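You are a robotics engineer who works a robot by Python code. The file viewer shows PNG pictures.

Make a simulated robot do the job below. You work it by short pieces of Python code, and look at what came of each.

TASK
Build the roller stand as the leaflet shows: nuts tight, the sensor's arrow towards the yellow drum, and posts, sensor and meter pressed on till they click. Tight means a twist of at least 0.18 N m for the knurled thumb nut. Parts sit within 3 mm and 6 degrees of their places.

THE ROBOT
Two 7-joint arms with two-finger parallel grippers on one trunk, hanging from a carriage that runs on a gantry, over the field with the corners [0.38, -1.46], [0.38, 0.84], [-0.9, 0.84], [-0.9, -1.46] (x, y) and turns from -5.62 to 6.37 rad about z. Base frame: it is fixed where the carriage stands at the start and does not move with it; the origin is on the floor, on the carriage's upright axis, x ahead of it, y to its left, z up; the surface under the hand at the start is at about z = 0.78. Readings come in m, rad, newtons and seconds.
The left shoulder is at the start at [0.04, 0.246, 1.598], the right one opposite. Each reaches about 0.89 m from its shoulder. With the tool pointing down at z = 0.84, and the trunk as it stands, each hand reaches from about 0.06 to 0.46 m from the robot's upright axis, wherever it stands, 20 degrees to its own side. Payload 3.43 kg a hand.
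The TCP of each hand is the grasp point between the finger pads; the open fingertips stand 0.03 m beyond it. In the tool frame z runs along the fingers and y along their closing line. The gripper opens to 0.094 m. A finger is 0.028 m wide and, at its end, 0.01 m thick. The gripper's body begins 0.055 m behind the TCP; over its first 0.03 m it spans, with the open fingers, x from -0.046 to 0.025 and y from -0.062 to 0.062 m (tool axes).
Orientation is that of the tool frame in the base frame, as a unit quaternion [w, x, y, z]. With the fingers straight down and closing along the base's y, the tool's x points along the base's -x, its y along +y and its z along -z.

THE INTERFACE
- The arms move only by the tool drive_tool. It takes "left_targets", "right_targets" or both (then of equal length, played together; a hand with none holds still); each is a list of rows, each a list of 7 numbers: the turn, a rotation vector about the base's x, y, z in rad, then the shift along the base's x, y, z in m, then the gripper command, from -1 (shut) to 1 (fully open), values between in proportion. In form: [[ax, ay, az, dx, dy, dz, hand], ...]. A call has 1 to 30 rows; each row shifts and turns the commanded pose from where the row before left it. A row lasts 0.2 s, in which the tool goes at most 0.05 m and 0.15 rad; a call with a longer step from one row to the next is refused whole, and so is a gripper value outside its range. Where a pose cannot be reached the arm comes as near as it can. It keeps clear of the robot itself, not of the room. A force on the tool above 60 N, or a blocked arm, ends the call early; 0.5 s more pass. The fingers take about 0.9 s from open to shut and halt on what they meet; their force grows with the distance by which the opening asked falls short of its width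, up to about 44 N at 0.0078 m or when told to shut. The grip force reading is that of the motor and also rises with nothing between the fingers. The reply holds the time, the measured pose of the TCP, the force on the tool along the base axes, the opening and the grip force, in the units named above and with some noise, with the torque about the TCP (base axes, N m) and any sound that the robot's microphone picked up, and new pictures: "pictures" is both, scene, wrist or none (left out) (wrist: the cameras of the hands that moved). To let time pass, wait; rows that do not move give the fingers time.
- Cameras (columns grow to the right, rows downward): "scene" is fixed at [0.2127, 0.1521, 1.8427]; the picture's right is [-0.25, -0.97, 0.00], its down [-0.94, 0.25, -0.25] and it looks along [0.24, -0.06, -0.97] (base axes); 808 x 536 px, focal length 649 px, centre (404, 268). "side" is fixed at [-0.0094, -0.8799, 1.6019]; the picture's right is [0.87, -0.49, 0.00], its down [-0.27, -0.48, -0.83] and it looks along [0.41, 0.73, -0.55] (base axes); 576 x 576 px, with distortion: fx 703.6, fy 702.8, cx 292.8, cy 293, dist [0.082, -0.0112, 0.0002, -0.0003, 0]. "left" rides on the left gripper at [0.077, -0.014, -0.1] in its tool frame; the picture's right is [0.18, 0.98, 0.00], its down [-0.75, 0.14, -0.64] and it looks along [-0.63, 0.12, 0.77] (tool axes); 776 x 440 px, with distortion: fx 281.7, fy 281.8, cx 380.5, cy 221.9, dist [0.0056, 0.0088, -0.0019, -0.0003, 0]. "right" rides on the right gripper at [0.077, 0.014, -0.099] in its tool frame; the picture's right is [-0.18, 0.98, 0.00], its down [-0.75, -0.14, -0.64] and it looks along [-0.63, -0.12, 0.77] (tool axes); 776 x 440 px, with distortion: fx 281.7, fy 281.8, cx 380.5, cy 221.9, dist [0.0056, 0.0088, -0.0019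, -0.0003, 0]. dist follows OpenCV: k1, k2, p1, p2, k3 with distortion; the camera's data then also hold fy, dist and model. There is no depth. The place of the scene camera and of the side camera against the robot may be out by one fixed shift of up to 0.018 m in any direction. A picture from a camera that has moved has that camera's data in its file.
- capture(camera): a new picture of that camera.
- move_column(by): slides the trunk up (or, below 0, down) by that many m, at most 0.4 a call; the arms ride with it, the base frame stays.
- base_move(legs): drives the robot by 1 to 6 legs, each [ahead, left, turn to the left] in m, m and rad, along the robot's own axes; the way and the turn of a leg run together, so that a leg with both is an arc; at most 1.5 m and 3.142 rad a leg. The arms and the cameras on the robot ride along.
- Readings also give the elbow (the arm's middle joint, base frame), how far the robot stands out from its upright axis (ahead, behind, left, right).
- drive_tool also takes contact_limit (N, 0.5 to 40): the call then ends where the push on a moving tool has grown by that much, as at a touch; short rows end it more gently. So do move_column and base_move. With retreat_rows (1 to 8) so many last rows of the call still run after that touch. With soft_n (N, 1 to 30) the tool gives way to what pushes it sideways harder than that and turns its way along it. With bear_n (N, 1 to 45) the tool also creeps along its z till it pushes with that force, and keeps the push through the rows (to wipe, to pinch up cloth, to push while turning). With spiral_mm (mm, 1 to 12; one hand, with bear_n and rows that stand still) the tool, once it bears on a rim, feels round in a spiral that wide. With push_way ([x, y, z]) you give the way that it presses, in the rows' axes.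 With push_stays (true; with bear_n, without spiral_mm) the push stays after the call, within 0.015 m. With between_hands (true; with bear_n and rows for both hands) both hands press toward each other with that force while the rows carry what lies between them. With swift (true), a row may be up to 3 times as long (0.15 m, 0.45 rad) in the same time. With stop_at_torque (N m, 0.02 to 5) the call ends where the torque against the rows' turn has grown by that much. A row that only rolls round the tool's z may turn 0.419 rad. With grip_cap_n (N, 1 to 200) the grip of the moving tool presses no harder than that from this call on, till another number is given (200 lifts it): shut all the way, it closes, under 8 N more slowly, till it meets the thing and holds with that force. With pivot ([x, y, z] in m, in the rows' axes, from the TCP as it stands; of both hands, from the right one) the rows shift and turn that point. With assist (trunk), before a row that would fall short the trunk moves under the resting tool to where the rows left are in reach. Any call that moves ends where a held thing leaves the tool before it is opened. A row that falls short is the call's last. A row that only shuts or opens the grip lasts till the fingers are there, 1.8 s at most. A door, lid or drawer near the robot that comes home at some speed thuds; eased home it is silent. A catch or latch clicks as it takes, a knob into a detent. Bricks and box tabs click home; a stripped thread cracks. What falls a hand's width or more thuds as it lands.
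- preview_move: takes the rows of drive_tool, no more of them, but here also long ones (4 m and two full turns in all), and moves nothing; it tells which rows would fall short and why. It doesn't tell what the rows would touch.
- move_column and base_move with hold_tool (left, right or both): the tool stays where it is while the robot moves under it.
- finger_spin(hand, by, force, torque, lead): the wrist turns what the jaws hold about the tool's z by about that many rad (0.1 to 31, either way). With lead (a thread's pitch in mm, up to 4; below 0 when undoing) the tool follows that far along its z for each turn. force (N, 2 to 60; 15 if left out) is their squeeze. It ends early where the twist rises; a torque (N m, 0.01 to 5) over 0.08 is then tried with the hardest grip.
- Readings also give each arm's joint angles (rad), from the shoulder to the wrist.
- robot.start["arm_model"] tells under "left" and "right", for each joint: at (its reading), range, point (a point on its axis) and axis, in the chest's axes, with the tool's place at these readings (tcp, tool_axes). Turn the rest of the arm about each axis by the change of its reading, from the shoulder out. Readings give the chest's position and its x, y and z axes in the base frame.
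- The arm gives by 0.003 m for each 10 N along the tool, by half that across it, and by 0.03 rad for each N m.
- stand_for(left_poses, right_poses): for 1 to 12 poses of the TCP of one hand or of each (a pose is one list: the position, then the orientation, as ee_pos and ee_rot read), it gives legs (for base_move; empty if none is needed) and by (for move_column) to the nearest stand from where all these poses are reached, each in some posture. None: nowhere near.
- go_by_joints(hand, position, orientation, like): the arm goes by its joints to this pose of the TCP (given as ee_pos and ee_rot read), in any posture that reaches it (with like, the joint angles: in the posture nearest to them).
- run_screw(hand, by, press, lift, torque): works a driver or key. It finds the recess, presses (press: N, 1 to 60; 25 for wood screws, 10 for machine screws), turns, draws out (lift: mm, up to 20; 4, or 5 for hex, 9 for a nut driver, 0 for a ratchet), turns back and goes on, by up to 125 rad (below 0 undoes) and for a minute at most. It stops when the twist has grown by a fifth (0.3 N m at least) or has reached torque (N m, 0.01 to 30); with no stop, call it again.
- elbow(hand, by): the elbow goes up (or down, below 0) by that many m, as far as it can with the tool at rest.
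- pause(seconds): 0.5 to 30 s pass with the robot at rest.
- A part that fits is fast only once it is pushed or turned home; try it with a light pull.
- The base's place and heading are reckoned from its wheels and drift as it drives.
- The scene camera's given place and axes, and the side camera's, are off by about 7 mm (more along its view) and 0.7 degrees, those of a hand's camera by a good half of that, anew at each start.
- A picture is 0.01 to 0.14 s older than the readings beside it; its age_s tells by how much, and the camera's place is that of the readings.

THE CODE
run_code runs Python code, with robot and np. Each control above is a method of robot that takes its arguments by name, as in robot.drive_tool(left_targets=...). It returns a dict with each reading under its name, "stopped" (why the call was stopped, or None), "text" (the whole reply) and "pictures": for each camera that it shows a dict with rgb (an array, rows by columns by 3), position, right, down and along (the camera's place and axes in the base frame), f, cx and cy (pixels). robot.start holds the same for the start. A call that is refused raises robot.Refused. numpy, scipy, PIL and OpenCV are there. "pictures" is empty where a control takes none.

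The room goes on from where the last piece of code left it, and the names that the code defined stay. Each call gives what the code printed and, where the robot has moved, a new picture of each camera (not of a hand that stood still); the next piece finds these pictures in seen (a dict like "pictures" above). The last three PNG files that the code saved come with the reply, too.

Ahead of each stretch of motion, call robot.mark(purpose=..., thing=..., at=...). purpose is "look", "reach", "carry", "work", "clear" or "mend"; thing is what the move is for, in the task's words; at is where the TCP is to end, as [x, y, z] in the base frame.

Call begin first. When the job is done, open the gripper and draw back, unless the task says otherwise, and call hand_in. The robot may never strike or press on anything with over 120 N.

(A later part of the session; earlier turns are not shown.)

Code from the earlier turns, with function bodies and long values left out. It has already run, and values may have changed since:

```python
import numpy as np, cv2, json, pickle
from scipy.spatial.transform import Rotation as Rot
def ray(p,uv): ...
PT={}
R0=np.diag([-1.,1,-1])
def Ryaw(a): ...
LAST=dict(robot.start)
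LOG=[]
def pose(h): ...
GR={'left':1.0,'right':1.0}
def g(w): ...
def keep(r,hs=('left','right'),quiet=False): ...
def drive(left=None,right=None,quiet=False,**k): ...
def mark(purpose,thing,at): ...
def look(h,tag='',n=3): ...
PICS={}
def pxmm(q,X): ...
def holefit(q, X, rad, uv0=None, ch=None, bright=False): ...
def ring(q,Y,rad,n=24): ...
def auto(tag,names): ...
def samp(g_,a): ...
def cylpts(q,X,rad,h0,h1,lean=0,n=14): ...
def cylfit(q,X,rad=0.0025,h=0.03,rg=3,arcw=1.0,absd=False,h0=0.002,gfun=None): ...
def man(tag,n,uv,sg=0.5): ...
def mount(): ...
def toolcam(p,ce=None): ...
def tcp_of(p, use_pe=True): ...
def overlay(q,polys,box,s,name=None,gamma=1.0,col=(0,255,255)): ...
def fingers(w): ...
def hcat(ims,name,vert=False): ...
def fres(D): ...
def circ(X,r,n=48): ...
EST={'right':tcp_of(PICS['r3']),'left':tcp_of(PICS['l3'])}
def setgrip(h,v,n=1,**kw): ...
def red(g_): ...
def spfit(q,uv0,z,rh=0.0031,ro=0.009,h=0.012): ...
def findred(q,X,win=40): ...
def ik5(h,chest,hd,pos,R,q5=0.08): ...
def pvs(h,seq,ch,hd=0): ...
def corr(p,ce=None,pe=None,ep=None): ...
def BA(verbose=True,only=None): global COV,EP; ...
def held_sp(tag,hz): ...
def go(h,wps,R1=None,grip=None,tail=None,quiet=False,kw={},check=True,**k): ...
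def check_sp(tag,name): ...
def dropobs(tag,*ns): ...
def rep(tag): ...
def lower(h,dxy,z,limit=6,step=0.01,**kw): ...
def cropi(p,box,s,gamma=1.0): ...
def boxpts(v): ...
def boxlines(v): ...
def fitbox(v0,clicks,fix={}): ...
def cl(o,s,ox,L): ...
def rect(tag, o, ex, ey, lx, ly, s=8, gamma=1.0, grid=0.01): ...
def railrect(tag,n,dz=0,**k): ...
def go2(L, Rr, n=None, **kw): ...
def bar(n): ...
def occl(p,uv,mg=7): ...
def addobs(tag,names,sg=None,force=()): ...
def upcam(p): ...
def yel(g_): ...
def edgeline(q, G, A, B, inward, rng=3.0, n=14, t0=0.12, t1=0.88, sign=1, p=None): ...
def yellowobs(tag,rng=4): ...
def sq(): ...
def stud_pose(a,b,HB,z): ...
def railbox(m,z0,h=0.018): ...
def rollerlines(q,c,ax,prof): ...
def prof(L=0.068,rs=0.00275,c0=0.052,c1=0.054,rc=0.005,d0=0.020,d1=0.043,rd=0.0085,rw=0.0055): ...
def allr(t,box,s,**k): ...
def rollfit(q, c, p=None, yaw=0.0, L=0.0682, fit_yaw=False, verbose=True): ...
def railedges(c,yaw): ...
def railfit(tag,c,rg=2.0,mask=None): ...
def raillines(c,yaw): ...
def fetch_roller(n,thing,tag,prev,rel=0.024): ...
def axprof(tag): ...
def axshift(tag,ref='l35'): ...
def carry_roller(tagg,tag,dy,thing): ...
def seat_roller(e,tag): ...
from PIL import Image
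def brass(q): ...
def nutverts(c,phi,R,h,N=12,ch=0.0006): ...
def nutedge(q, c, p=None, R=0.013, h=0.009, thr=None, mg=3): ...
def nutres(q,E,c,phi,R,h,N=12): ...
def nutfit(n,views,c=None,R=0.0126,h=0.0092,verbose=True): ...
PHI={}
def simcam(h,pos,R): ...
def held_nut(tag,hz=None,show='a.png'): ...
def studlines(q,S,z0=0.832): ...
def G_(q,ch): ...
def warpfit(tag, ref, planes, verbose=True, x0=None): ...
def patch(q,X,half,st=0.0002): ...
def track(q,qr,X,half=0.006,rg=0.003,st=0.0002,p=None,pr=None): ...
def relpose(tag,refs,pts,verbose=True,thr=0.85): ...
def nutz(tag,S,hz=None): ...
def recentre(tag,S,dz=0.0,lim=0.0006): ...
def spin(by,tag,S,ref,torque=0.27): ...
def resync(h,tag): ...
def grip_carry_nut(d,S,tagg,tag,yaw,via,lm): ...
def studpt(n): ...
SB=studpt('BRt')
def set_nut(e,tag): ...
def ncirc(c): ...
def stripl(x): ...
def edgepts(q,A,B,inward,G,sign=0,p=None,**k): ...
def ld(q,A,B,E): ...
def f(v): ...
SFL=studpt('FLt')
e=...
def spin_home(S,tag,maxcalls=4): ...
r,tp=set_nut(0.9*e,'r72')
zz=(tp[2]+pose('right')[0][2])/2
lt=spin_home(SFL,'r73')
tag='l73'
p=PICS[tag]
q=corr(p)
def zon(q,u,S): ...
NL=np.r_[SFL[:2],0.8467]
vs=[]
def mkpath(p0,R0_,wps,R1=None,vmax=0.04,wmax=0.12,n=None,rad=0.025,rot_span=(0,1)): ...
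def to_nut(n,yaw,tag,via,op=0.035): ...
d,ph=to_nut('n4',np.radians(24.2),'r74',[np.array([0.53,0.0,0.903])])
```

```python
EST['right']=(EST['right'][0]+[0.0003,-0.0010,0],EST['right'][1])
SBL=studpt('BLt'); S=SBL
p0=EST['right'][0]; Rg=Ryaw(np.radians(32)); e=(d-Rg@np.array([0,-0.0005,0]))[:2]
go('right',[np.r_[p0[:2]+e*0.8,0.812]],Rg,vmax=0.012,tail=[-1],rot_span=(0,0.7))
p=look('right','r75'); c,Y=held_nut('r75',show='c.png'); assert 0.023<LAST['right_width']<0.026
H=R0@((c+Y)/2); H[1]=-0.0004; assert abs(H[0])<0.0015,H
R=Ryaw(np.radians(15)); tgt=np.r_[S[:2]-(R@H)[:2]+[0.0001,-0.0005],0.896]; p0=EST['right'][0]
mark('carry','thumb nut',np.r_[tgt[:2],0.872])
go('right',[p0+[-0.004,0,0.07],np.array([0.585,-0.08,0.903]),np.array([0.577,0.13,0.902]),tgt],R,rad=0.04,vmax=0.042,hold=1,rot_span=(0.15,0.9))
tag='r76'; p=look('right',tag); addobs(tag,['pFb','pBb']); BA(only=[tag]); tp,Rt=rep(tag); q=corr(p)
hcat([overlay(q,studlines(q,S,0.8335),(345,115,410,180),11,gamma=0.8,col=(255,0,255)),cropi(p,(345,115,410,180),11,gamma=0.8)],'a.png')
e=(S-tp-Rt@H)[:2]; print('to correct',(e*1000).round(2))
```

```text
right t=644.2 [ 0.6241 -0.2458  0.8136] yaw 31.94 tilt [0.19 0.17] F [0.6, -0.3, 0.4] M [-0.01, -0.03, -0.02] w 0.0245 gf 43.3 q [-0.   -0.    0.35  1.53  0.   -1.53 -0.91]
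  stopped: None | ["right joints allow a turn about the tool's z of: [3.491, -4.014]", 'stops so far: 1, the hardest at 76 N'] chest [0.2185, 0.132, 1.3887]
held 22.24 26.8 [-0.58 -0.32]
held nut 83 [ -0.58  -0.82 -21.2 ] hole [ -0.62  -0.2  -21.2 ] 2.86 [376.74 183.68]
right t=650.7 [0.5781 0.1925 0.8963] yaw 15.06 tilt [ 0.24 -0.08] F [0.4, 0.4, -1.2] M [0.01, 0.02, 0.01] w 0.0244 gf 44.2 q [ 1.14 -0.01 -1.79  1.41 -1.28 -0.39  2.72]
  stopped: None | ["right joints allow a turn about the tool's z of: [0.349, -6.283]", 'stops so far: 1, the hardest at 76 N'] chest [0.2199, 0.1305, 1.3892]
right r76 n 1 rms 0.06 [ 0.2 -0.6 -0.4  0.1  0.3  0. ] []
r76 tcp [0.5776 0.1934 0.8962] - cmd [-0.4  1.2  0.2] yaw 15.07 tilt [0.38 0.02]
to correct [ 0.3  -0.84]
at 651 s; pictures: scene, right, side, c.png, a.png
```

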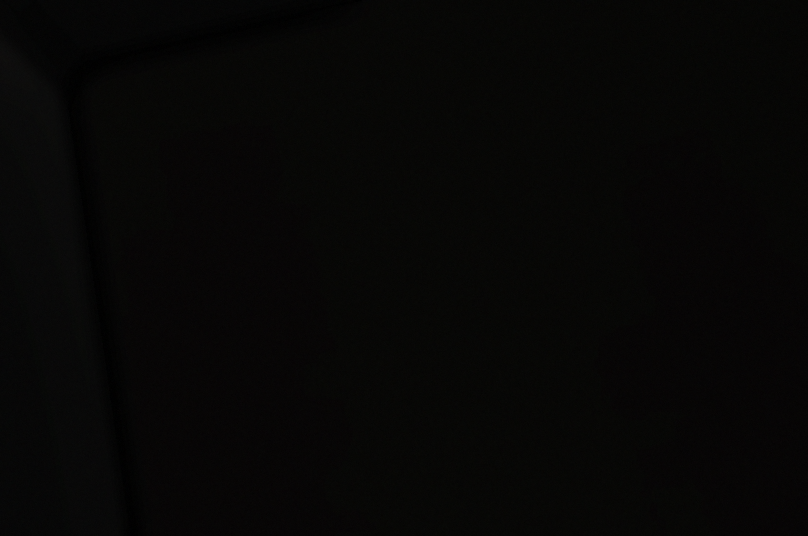

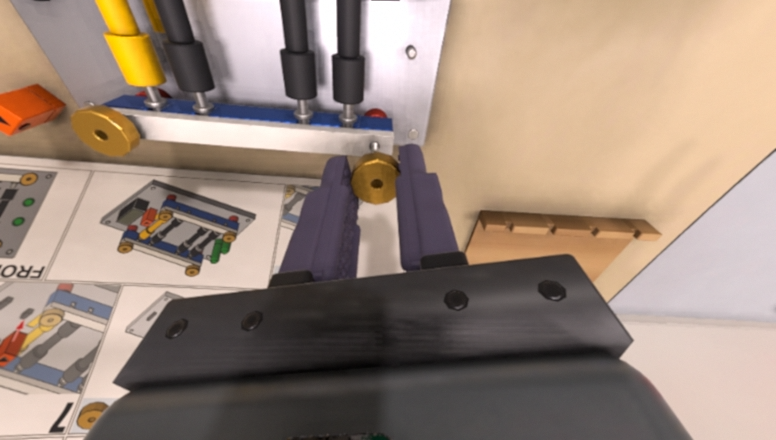

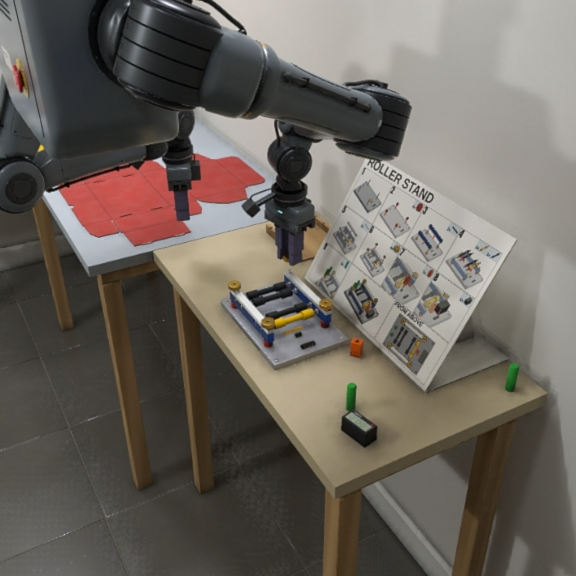

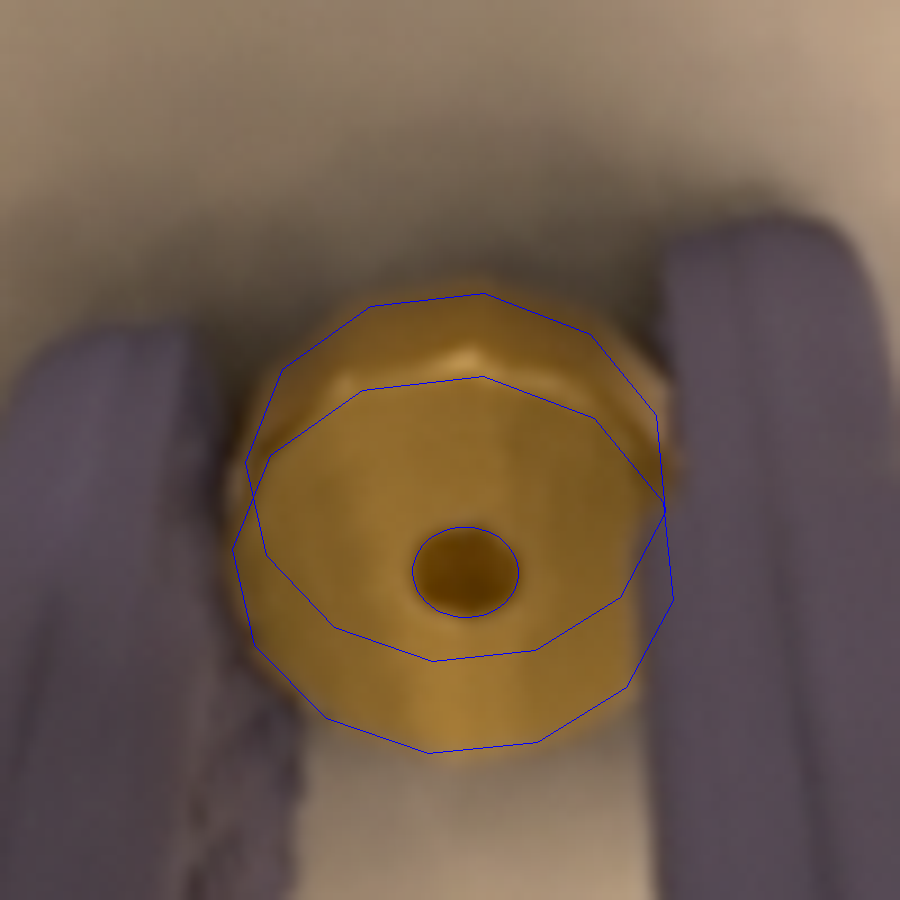

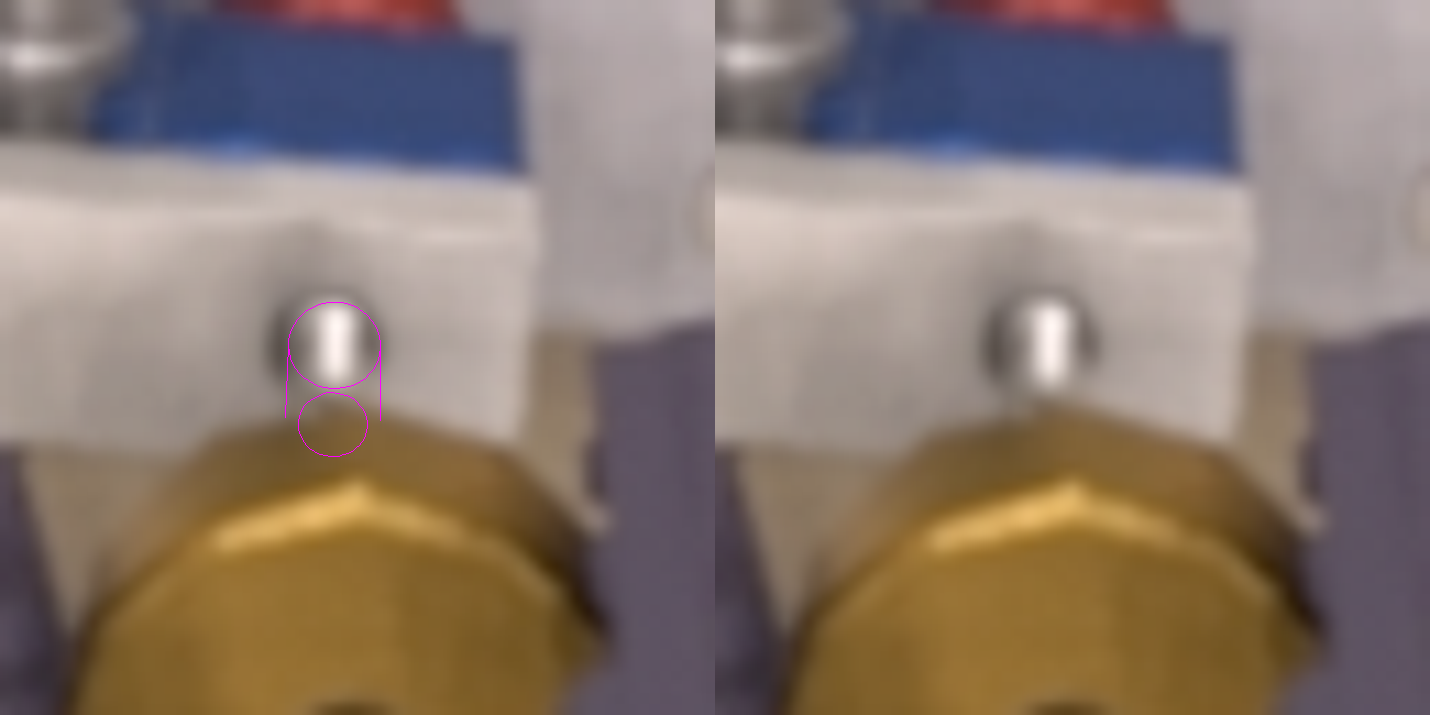

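```python
print(LAST['right_elbow'])
r,tp=set_nut(np.array([0.0002,-0.0009]),'r77'); zz=(tp[2]+pose('right')[0][2])/2; print(zz)
p=look('left','l77'); cropi(p,(80,240,220,350),8,gamma=0.8).save('b.png')
for a in (2.1,3.1,4.2,5.0):
    print(-a,robot.preview_move(right_targets=[[0,0,a/3,0,0,0,GR['right']]]*3)['text'][:160])
```

```text
[0.5619, -0.0844, 1.2433]
right t=653.1 [0.5776 0.1922 0.8717] yaw 15.06 tilt [ 0.24 -0.08] F [0.1, 0.5, -0.6] M [-0.02, -0.02, -0.01] w 0.0244 gf 43.6 q [ 1.1  -0.02 -1.81  1.35 -1.23 -0.4   2.66]
  stopped: stopped in row 10 (right hand): the force on the tool changed by as much as was asked; the commanded pose now lies on the row's line, as far along as the tool got | ["right joints allow a turn about the tool's z of: [0.524, -6.109]", 'stops so far: 1, the hardest at 76 N', "stopped in row 10 (right hand): the force on the tool changed by as much as was asked; the commanded pose now lies on the row's line, as far along as the tool got"] chest [0.22, 0.1304, 1.3891]
r77 tcp [0.5783 0.1942 0.8707] - cmd [ 0.1  2.8 -1. ] yaw 15.08 tilt [0.33 0.04]
held 42.51 27.0 [-0.69 -0.04]
held nut 81 [ -0.69  -0.54 -21.2 ] hole [ -0.56  -0.11 -21.2 ] 2.78 [376.92 183.75]
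0.8712035025947159
-2.1 every row is in reach
-3.1 every row is in reach
-4.2 every row is in reach
-5.0 every row is in reach
at 653 s; pictures: scene, right, side, a.png, b.png
```

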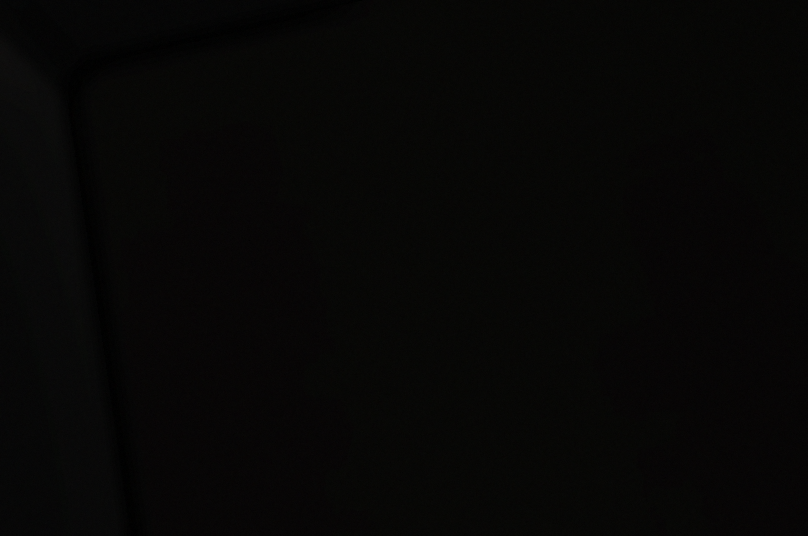

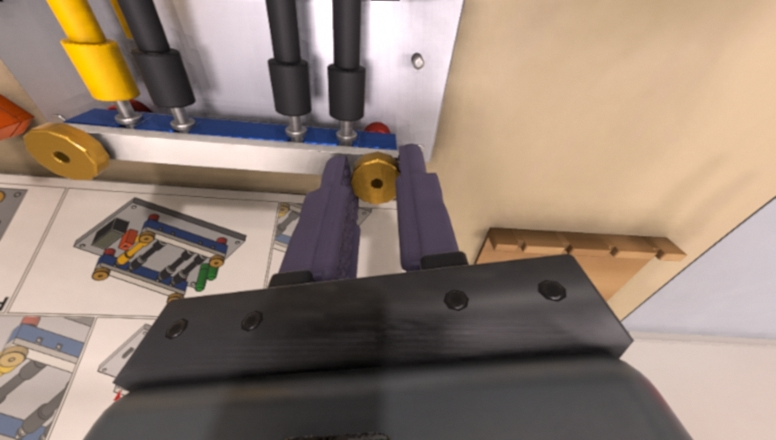

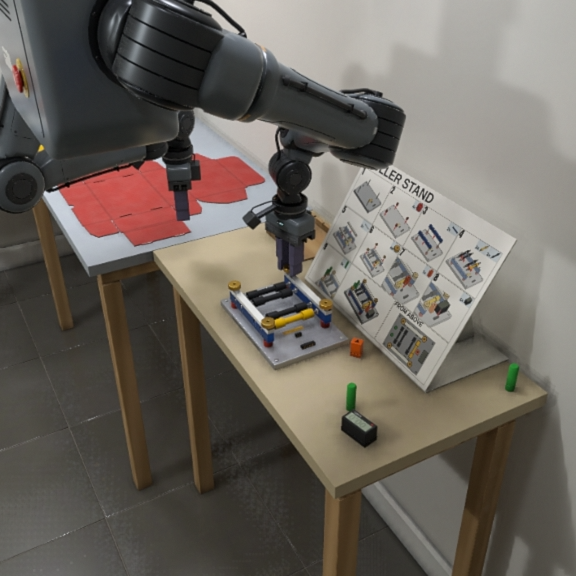

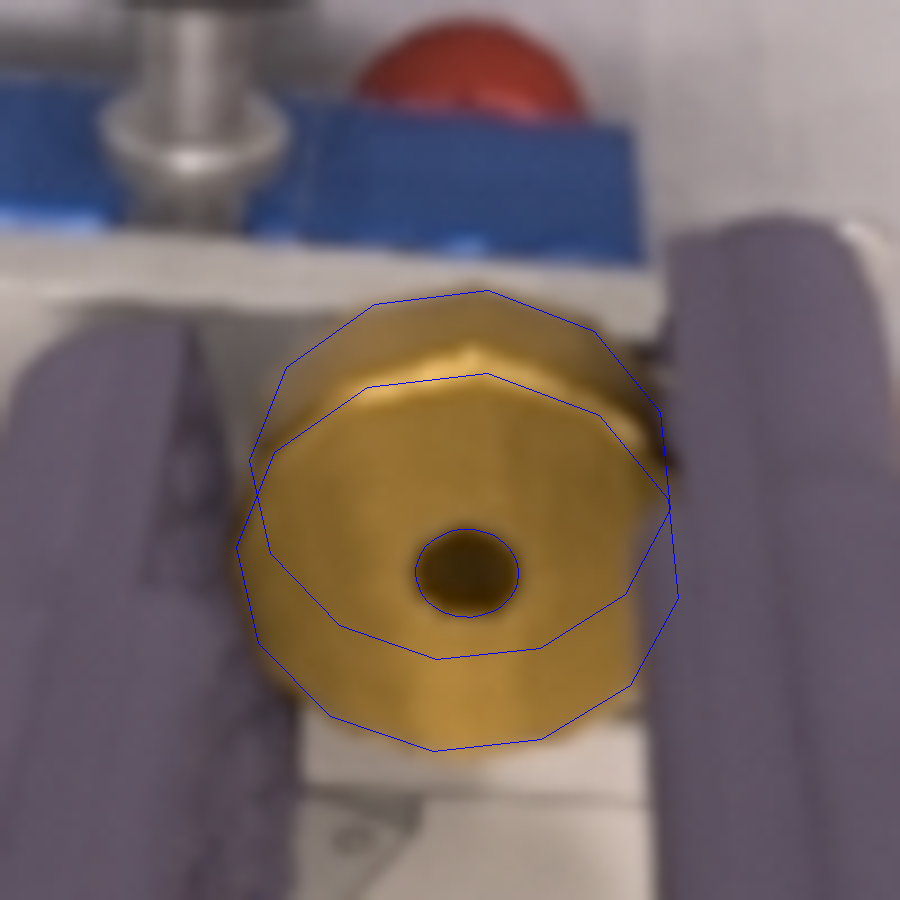

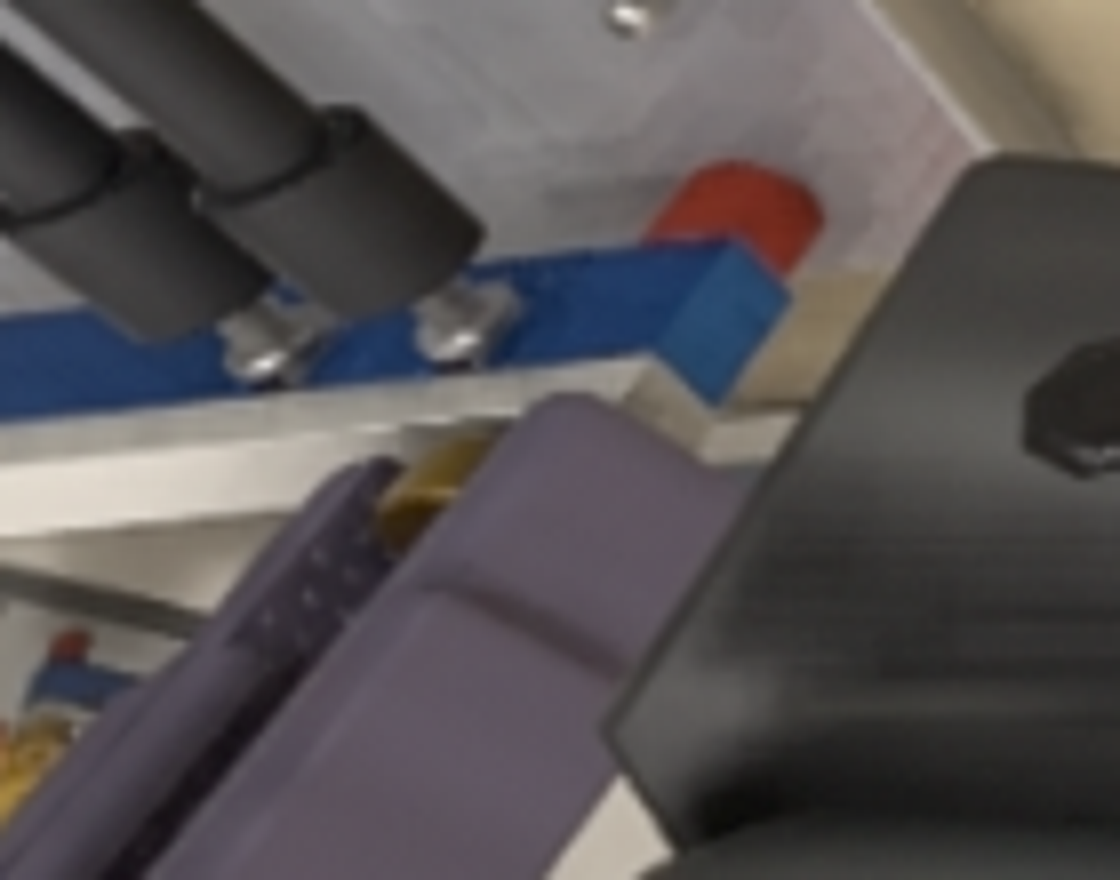

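```python
lt=spin_home(SBL,'r78',maxcalls=1)
p=look('left','l78'); cropi(p,(80,240,220,350),8,gamma=0.8).save('b.png')
```

```text
right t=712.3 [0.5771 0.194  0.8683] yaw -18.76 tilt [0. 0.] F [0.1, -0.6, 0.2] M [0.01, -0.02, -0.01] w 0.0388 gf 0.0 q [ 0.8   0.   -1.38  1.26 -1.46 -0.78  3.03]
  stopped: None | ['left_mean force: [0.03, 0.07, 0.16]', 'right_mean force: [-0.05, -0.06, 0.21]', 'stops so far: 1, the hardest at 76 N', 'fingers rolled: 12.758', 'strokes: 7'] chest [0.22, 0.1304, 1.3889]
held 46.76 0.4 [ 1.09 -1.05]
held nut 119 [  1.09  -1.55 -21.2 ] hole [  0.92  -1.32 -21.2 ] 2.73 [375.08 186.67]
total 12.76 tcp [0.5774 0.1938 0.8687]
at 712 s; pictures: scene, right, side, a.png, b.png
```

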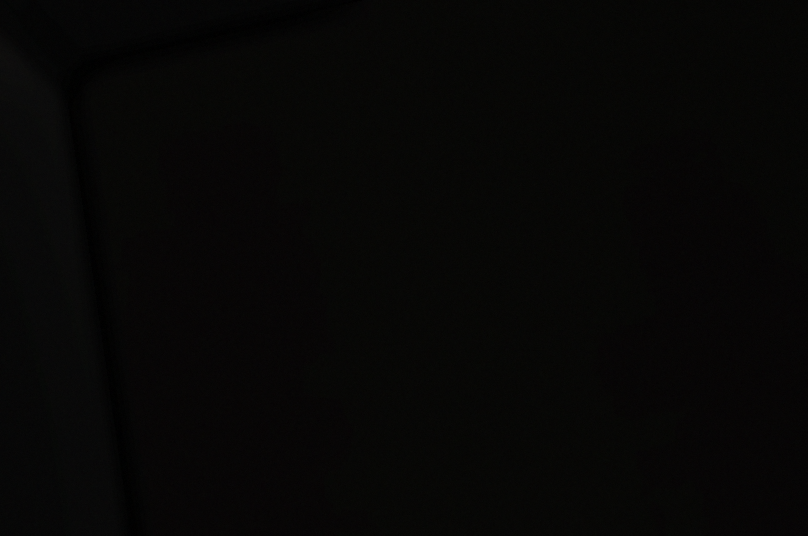

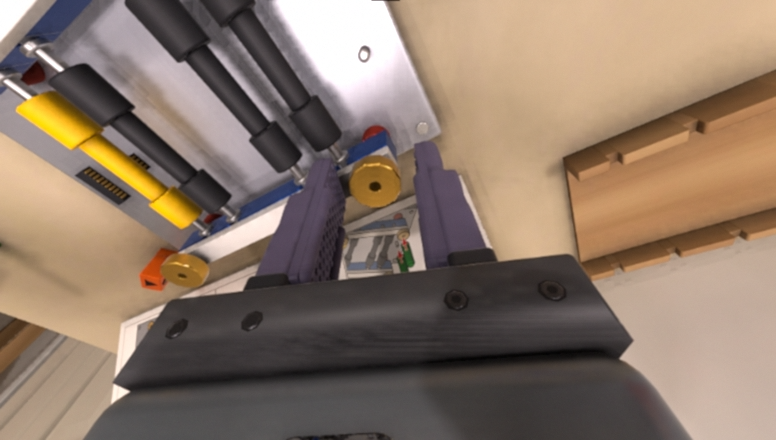

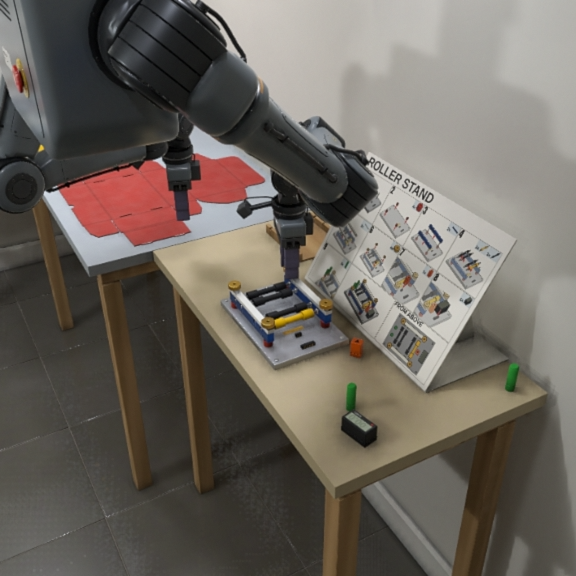

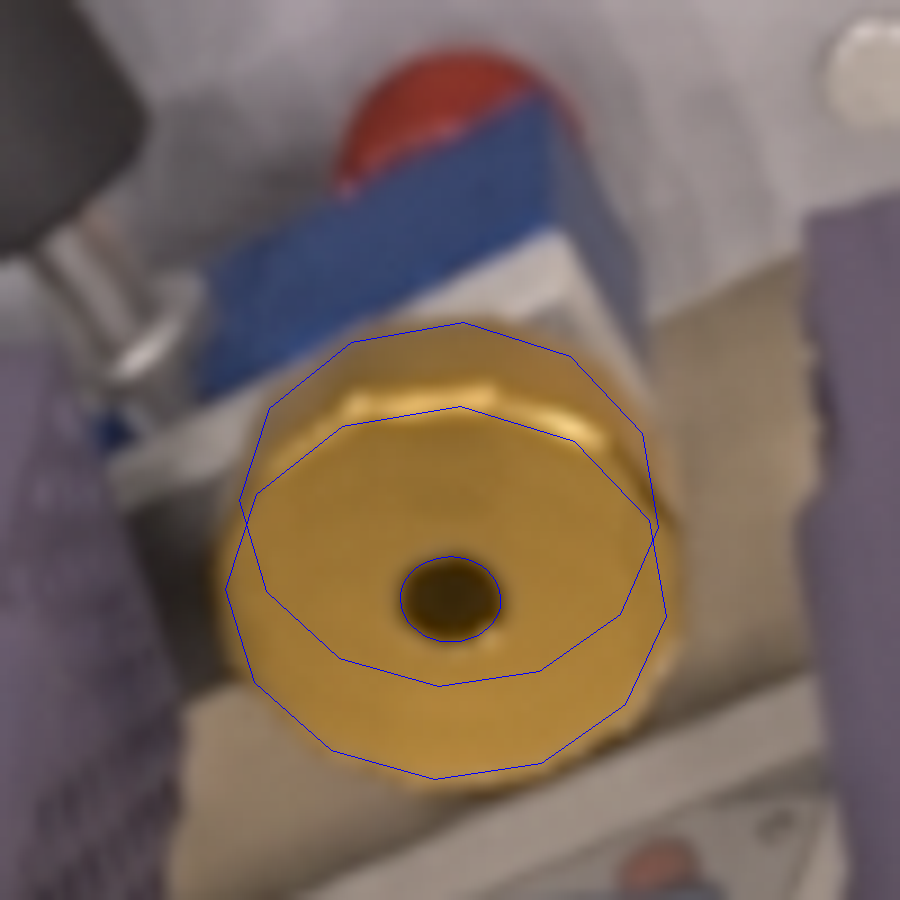

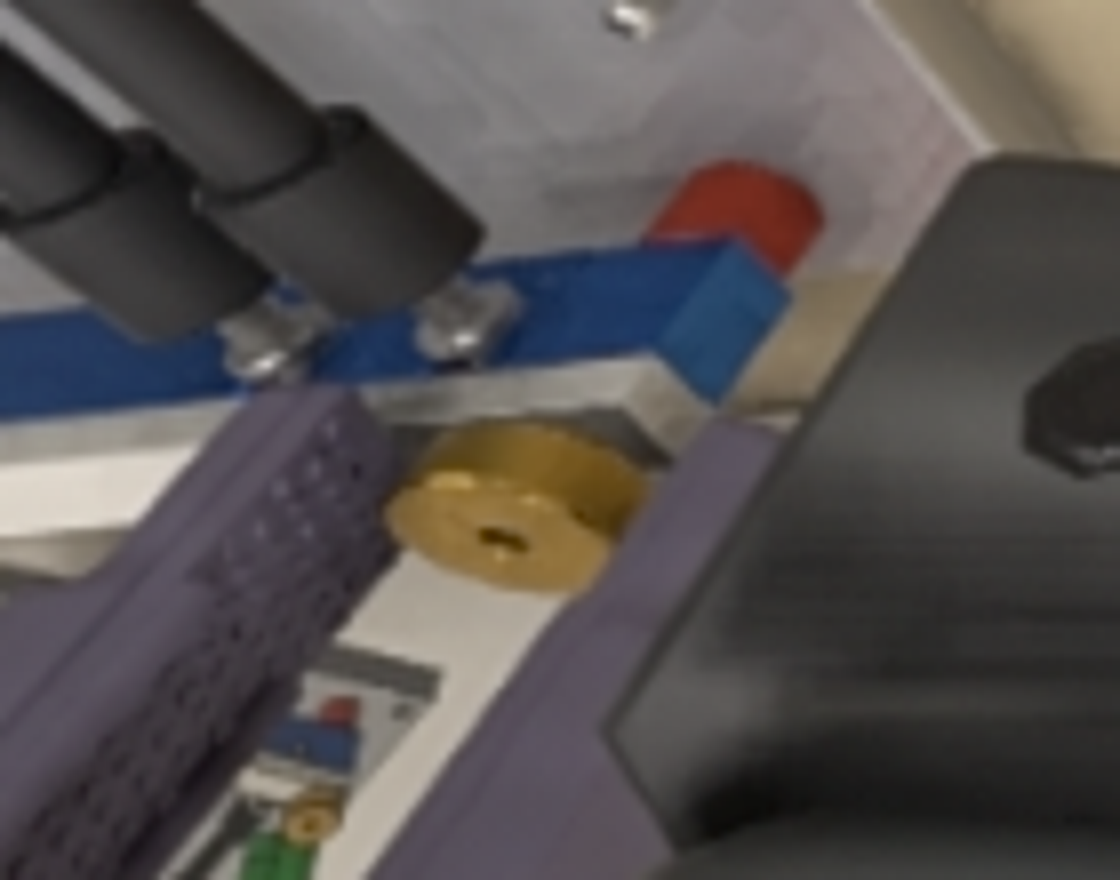

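```python
gv=g(0.036)
r_=[[0,0,0.1,0.0002,-0.0013,0.0005,gv],[0,0,0.3,0,0,0,gv]]+[[0,0,0.4,0,0,0,gv]]*6+[[0,0,0.3,0,0,0,gv],[0,0,0.1,0,0,0,gv]]
t=robot.preview_move(right_targets=r_)['text']; print(t[:100]); assert t.startswith('every')
drive(right=r_)
p=look('right','r79'); c,Y=held_nut('r79',show=None); assert np.abs(c[:2]).max()<0.0025
lt=spin_home(SBL,'r80',maxcalls=3)
p=look('left','l80'); cropi(p,(80,240,220,350),8,gamma=0.8).save('b.png')
```

```text
every row is in reach
right t=714.7 [0.578  0.1903 0.8699] yaw 165.07 tilt [-0.11  0.01] F [1.2, 0.1, -1.1] M [-0.02, 0.02, -0.01] w 0.036 gf 0.1 q [ 1.32 -0.12 -2.14  1.4  -1.01 -0.16  0.24]
  stopped: None | ["right joints allow a turn about the tool's z of: [3.142, -3.491]", 'stops so far: 1, the hardest at 76 N'] chest [0.2189, 0.1307, 1.3876]
held 13.19 20.6 [ 2.33 -0.47]
held nut 119 [  2.33  -0.97 -21.2 ] hole [  2.24  -1.02 -21.2 ] 2.69 [376.19 188.81]
right t=780.8 [0.5777 0.192  0.8661] yaw -19.00 tilt [-0.11  0.02] F [0.2, 0.1, 0.7] M [-0.01, 0.03, 0.02] w 0.0389 gf 0.1 q [ 0.79  0.   -1.36  1.25 -1.46 -0.79  3.01]
  stopped: None | ['left_mean force: [0.02, 0.31, -0.05]', 'right_mean force: [-1.08, -0.67, 1.5]', 'stops so far: 1, the hardest at 76 N', 'fingers rolled: 11.502', 'strokes: 9'] chest [0.2189, 0.1307, 1.3878]
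held 41.85 3.6 [ 0.74 -1.3 ]
held nut 120 [  0.74  -1.8  -21.2 ] hole [  0.85  -1.43 -21.2 ] 2.78 [374.81 186.58]
total 11.5 tcp [0.578  0.1928 0.8664]
right t=840.6 [0.5757 0.191  0.867 ] yaw 1.26 tilt [ 0.23 -0.23] F [-0.2, 0.0, -0.2] M [0.02, -0.05, -0.01] w 0.0936 gf 0.1 q [ 0.8   0.01 -1.38  1.28 -1.46 -0.78  2.69]
  stopped: None | ['left_mean force: [-0.09, 0.0, -0.06]', 'right_mean force: [0.17, 0.35, -0.15]', 'stops so far: 1, the hardest at 76 N', 'fingers rolled: 5.934', 'strokes: 3'] chest [0.2189, 0.1307, 1.3875]
held 43.36 6.5 [3.04 0.49]
held nut 118 [  3.04  -0.01 -21.2 ] hole [  3.     0.27 -21.2 ] 2.74 [379.06 189.68]
total 17.44 tcp [0.5754 0.1909 0.8671]
recentre [0.0021 0.0013]
right t=903.5 [0.5785 0.1921 0.8651] yaw -20.15 tilt [-0.41  0.31] F [-0.4, 0.5, 0.3] M [-0.01, 0.01, 0.01] w 0.0391 gf 0.1 q [ 0.78 -0.01 -1.34  1.24 -1.48 -0.81  3.03]
  stopped: None | ['left_mean force: [0.01, 0.0, -0.06]', 'right_mean force: [0.1, -0.09, -0.03]', 'stops so far: 1, the hardest at 76 N', 'fingers rolled: 5.62', 'strokes: 9'] chest [0.2189, 0.1307, 1.3872]
held 27.82 3.7 [-0.06 -0.27]
held nut 119 [ -0.06  -0.77 -21.2 ] hole [  0.23  -0.44 -21.2 ] 2.81 [376.57 185.21]
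total 23.06 tcp [0.5785 0.1922 0.8661]
at 904 s; pictures: scene, side, a.png, b.png
```

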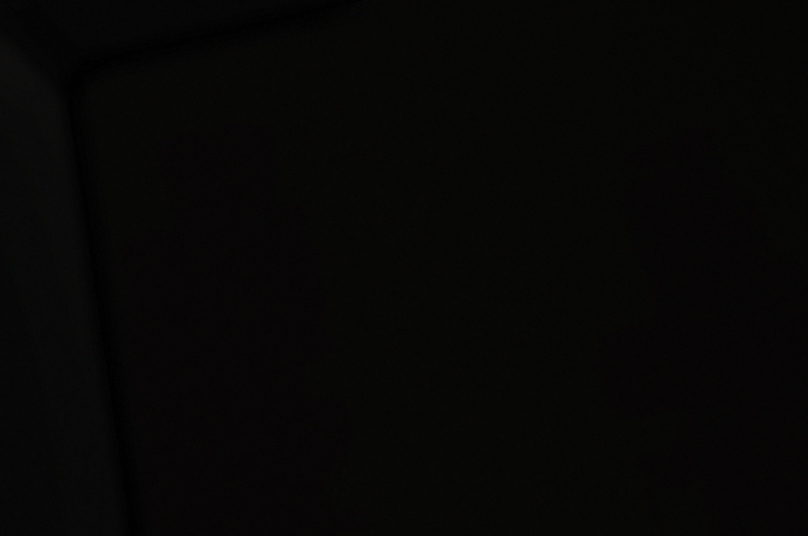

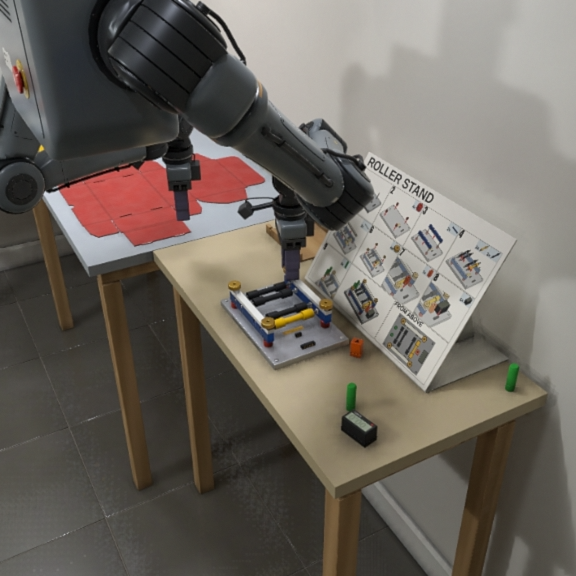

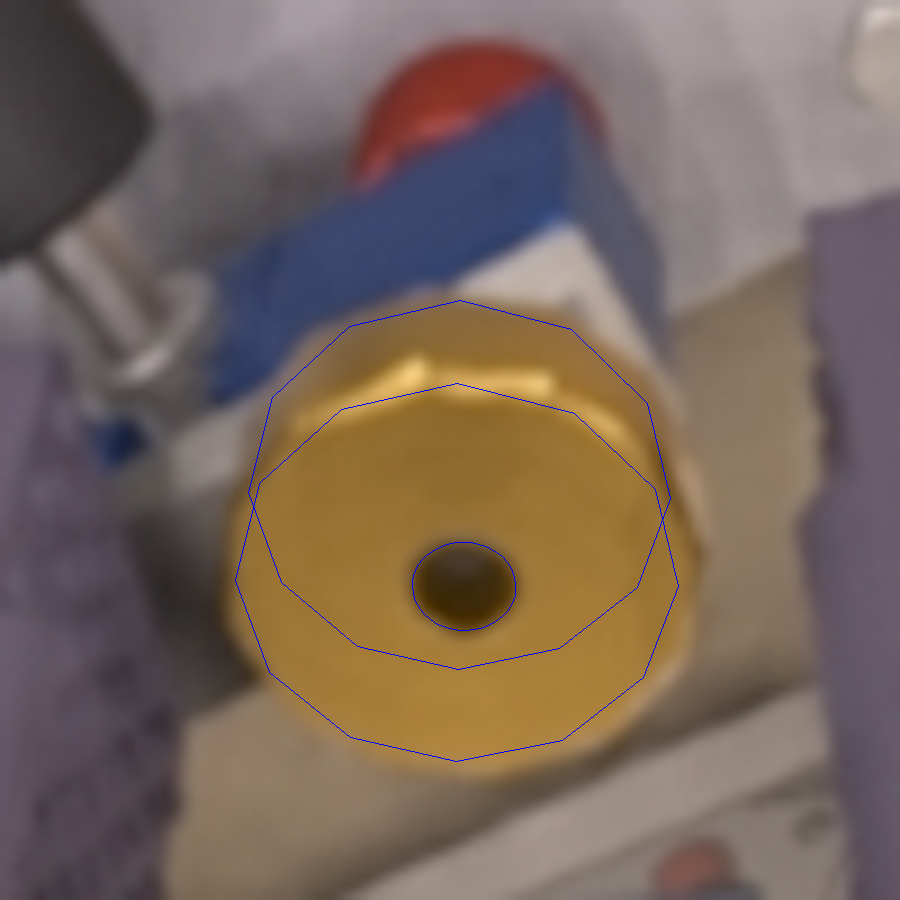

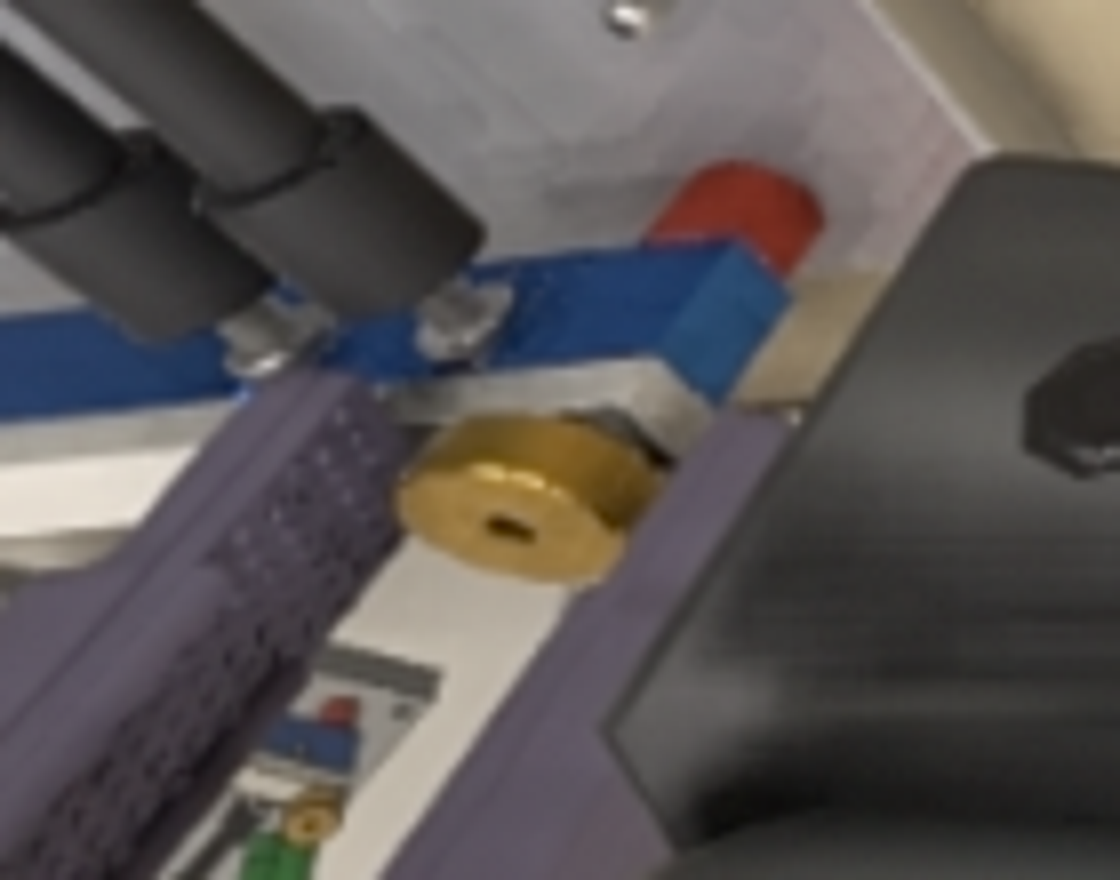

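```python
pe73=PICS['l73']['pe']; q73=corr(PICS['l73'])
for t,u in(('l78',(80+502/8,240+541/8)),('l80',(80+510/8,240+527/8))):
    q=dict(q73); q['rgb']=PICS[t]['rgb']
    o=[track(q,q73,X) for X in [PT['pBt']-[0,0,0.004],(0.5703,0.2033,0.8252),(0.5703,0.149,0.821)]]
    uu=holefit(q,np.r_[SBL[:2],0.847],0.0026,uv0=u)[0]; print(t,uu.round(2),zon(q,uu,SBL).round(4),[None if a is None else (a[2]*1000).round(2) for a in o])
for l in LOG[-7:]: print({k:v for k,v in l.items() if k in('clock','stopped','fingers rolled','strokes','right_ee_pos','right_elbow','right_width','right_mean force')}); 
print(LOG[-3]['text'][-600:])
s=look('side','sd80',n=6); cropi(s,(200,240,400,400),6).save('b.png')
Image.fromarray(PICS['r80_1']['rgb']).resize((1552,880),Image.BICUBIC).save('a.png')
```

```text
l78 [142.87 307.39] [0.5772 0.192  0.8485] [array([-0.15,  0.16]), array([-0.93, -0.08]), array([ 0.13, -0.67])]
l80 [143.7  306.17] [0.5772 0.192  0.8471] [array([-0.12,  0.15]), array([-0.25, -0.12]), array([ 0.2 , -0.38])]
{'stopped': "stopped in row 10 (right hand): the force on the tool changed by as much as was asked; the commanded pose now lies on the row's line, as far along as the tool got", 'clock': 653.1, 'right_ee_pos': [0.5776, 0.1922, 0.8717], 'right_width': 0.0244, 'right_elbow': [0.5589, -0.079, 1.2313]}
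{'stopped': None, 'clock': 712.3, 'right_ee_pos': [0.5771, 0.194, 0.8683], 'right_mean force': [-0.05, -0.06, 0.21], 'right_width': 0.0388, 'right_elbow': [0.5065, -0.0855, 1.1576], 'fingers rolled': 12.758, 'strokes': 7}
{'stopped': None, 'clock': 714.7, 'right_ee_pos': [0.578, 0.1903, 0.8699], 'right_width': 0.036, 'right_elbow': [0.5781, -0.0451, 1.2913]}
{'stopped': None, 'clock': 780.8, 'right_ee_pos': [0.5777, 0.192, 0.8661], 'right_mean force': [-1.08, -0.67, 1.5], 'right_width': 0.0389, 'right_elbow': [0.5066, -0.0864, 1.1561], 'fingers rolled': 11.502, 'strokes': 9}
{'stopped': None, 'clock': 840.6, 'right_ee_pos': [0.5757, 0.191, 0.867], 'right_mean force': [0.17, 0.35, -0.15], 'right_width': 0.0936, 'right_elbow': [0.5055, -0.0874, 1.1581], 'fingers rolled': 5.934, 'strokes': 3}
{'stopped': None, 'clock': 841.9, 'right_ee_pos': [0.5777, 0.1927, 0.8667], 'right_width': 0.0338, 'right_elbow': [0.5101, -0.0857, 1.162]}
{'stopped': None, 'clock': 903.5, 'right_ee_pos': [0.5785, 0.1921, 0.8651], 'right_mean force': [0.1, -0.09, -0.03], 'right_width': 0.0391, 'right_elbow': [0.5013, -0.0817, 1.1549], 'fingers rolled': 5.62, 'strokes': 9}
 -0.011, 1.0, 0.002]
right_wrist_force: [-0.2, 0.0, -0.2]
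right_mean force: [0.17, 0.35, -0.15]
right_moment: [0.02, -0.05, -0.01]
right_width: 0.0936
right_gripper_force: 0.1
right_joint angles: [0.799, 0.01, -1.377, 1.276, -1.456, -0.785, 2.686]
right_elbow: [0.5055, -0.0874, 1.1581]
trunk travel left (down, up): [-0.541, 0.24]
robot x, y, heading: [0.2202, 0.1304, -0.001]
stands out: [0.472, 0.186, 0.373, 0.307]
chest position: [0.2189, 0.1307, 1.3875]
chest axes: [[1.0, 0.0001, 0.0], [-0.0001, 1.0, 0.0], [0.0, 0.0, 1.0]]
stops so far: 1, the hardest at 76 N
fingers rolled: 5.934
strokes: 3
at 904 s; pictures: b.png, a.png
```

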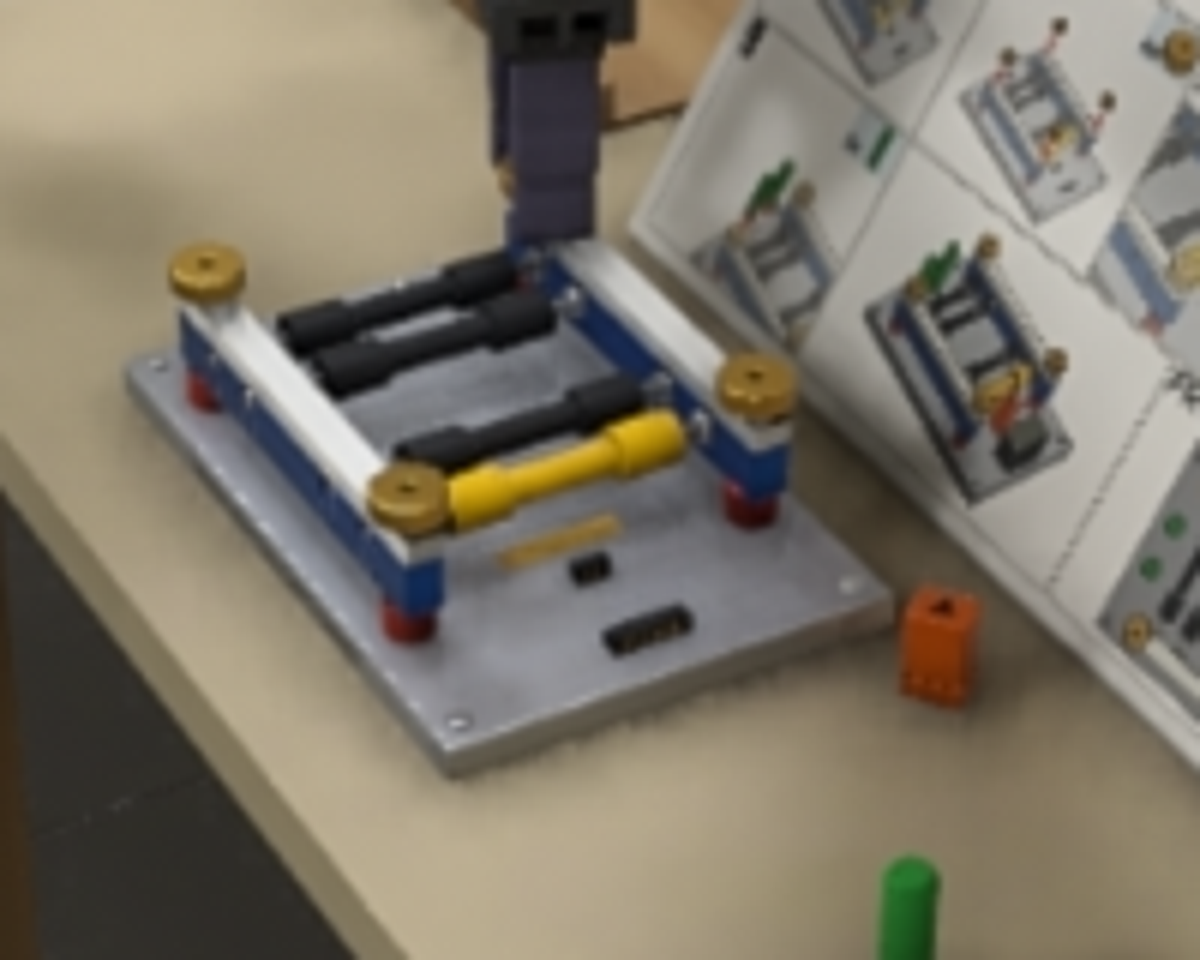

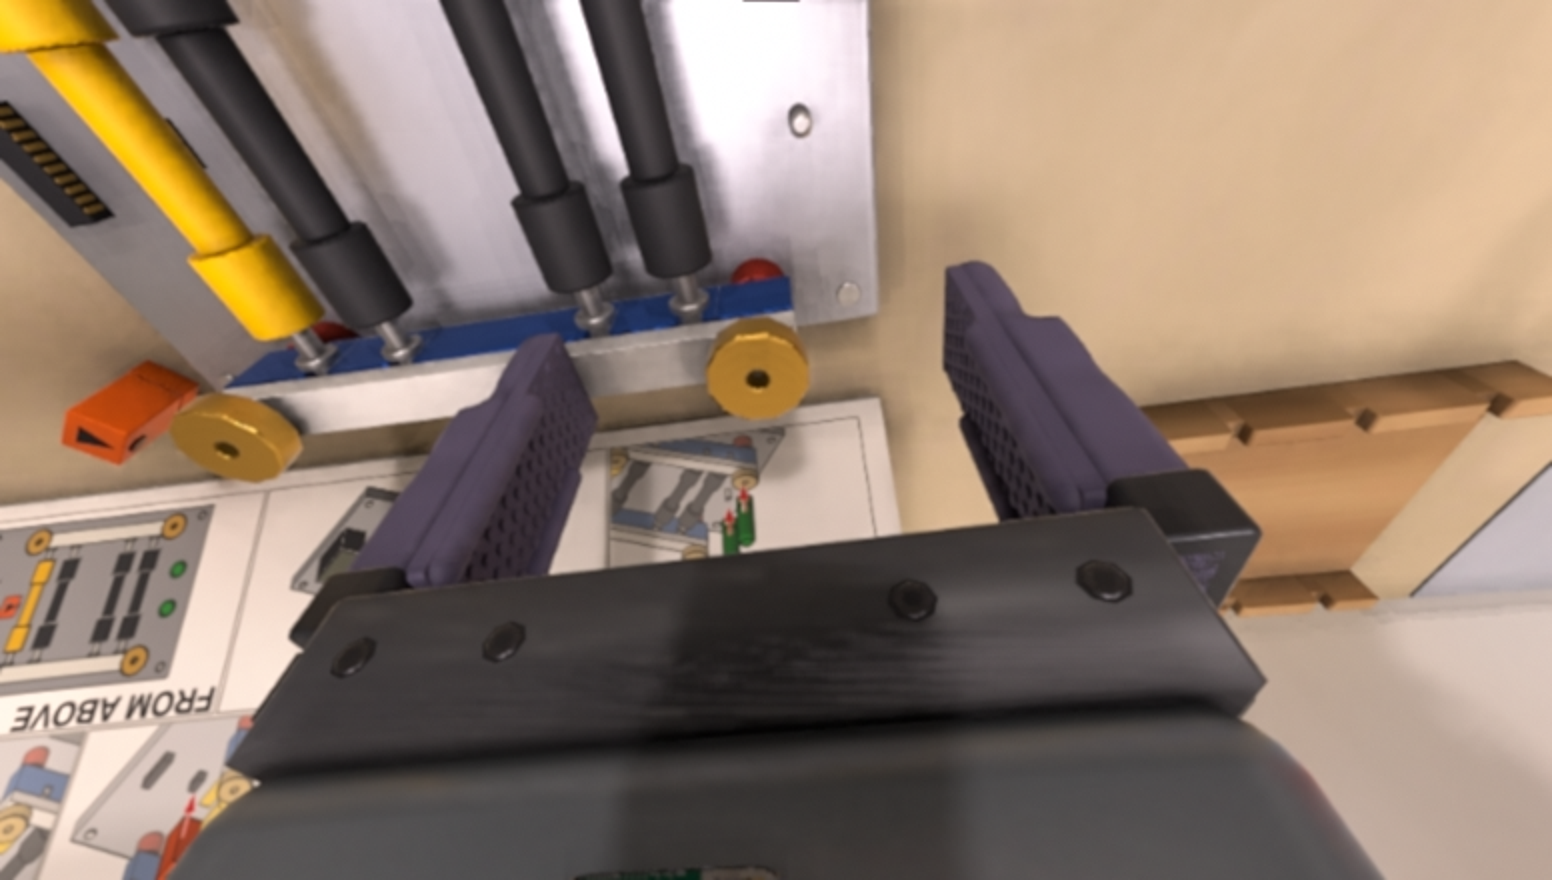

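```python
mark('mend','thumb nut',np.r_[SBL[:2],0.868])
drive(right=[[0.005,-0.004,0,-0.0007,0.0002,0.0025,g(0.038)]])
r=robot.elbow(hand='right',by=-0.10); keep(r,['right']); print(r['right_elbow'])
p=look('right','r81'); c,Y=held_nut('r81'); print(tcp_of(p)[0])
```

```text
right t=904.7 [0.5785 0.192  0.8651] yaw -20.15 tilt [-0.41  0.31] F [0.6, -0.5, -0.6] M [-0.01, 0.0, -0.02] w 0.042 gf 0.1 q [ 0.78 -0.01 -1.34  1.24 -1.48 -0.81  3.03]
  stopped: None | ["right joints allow a turn about the tool's z of: [0.0, -6.283]", 'stops so far: 1, the hardest at 76 N'] chest [0.2189, 0.1307, 1.3872]
right t=905.2 [0.5785 0.1922 0.8652] yaw -20.15 tilt [-0.41  0.31] F [1.9, 0.1, 0.1] M [0.0, 0.0, -0.02] w 0.0383 gf 0.0 q [ 0.78 -0.01 -1.34  1.24 -1.48 -0.81  3.03]
  stopped: None | ['right hand out of reach, approached as far as the arm can: row 1', 'stops so far: 1, the hardest at 76 N'] chest [0.2189, 0.1307, 1.3872]
[0.5013, -0.0817, 1.1549]
held 28.58 4.5 [-0.09 -0.46]
held nut 119 [ -0.09  -0.96 -21.2 ] hole [  0.2  -0.6 -21.2] 2.8 [376.24 185.2 ]
[0.57842735 0.19244071 0.86707265]
at 905 s; pictures: scene, side, a.png
```

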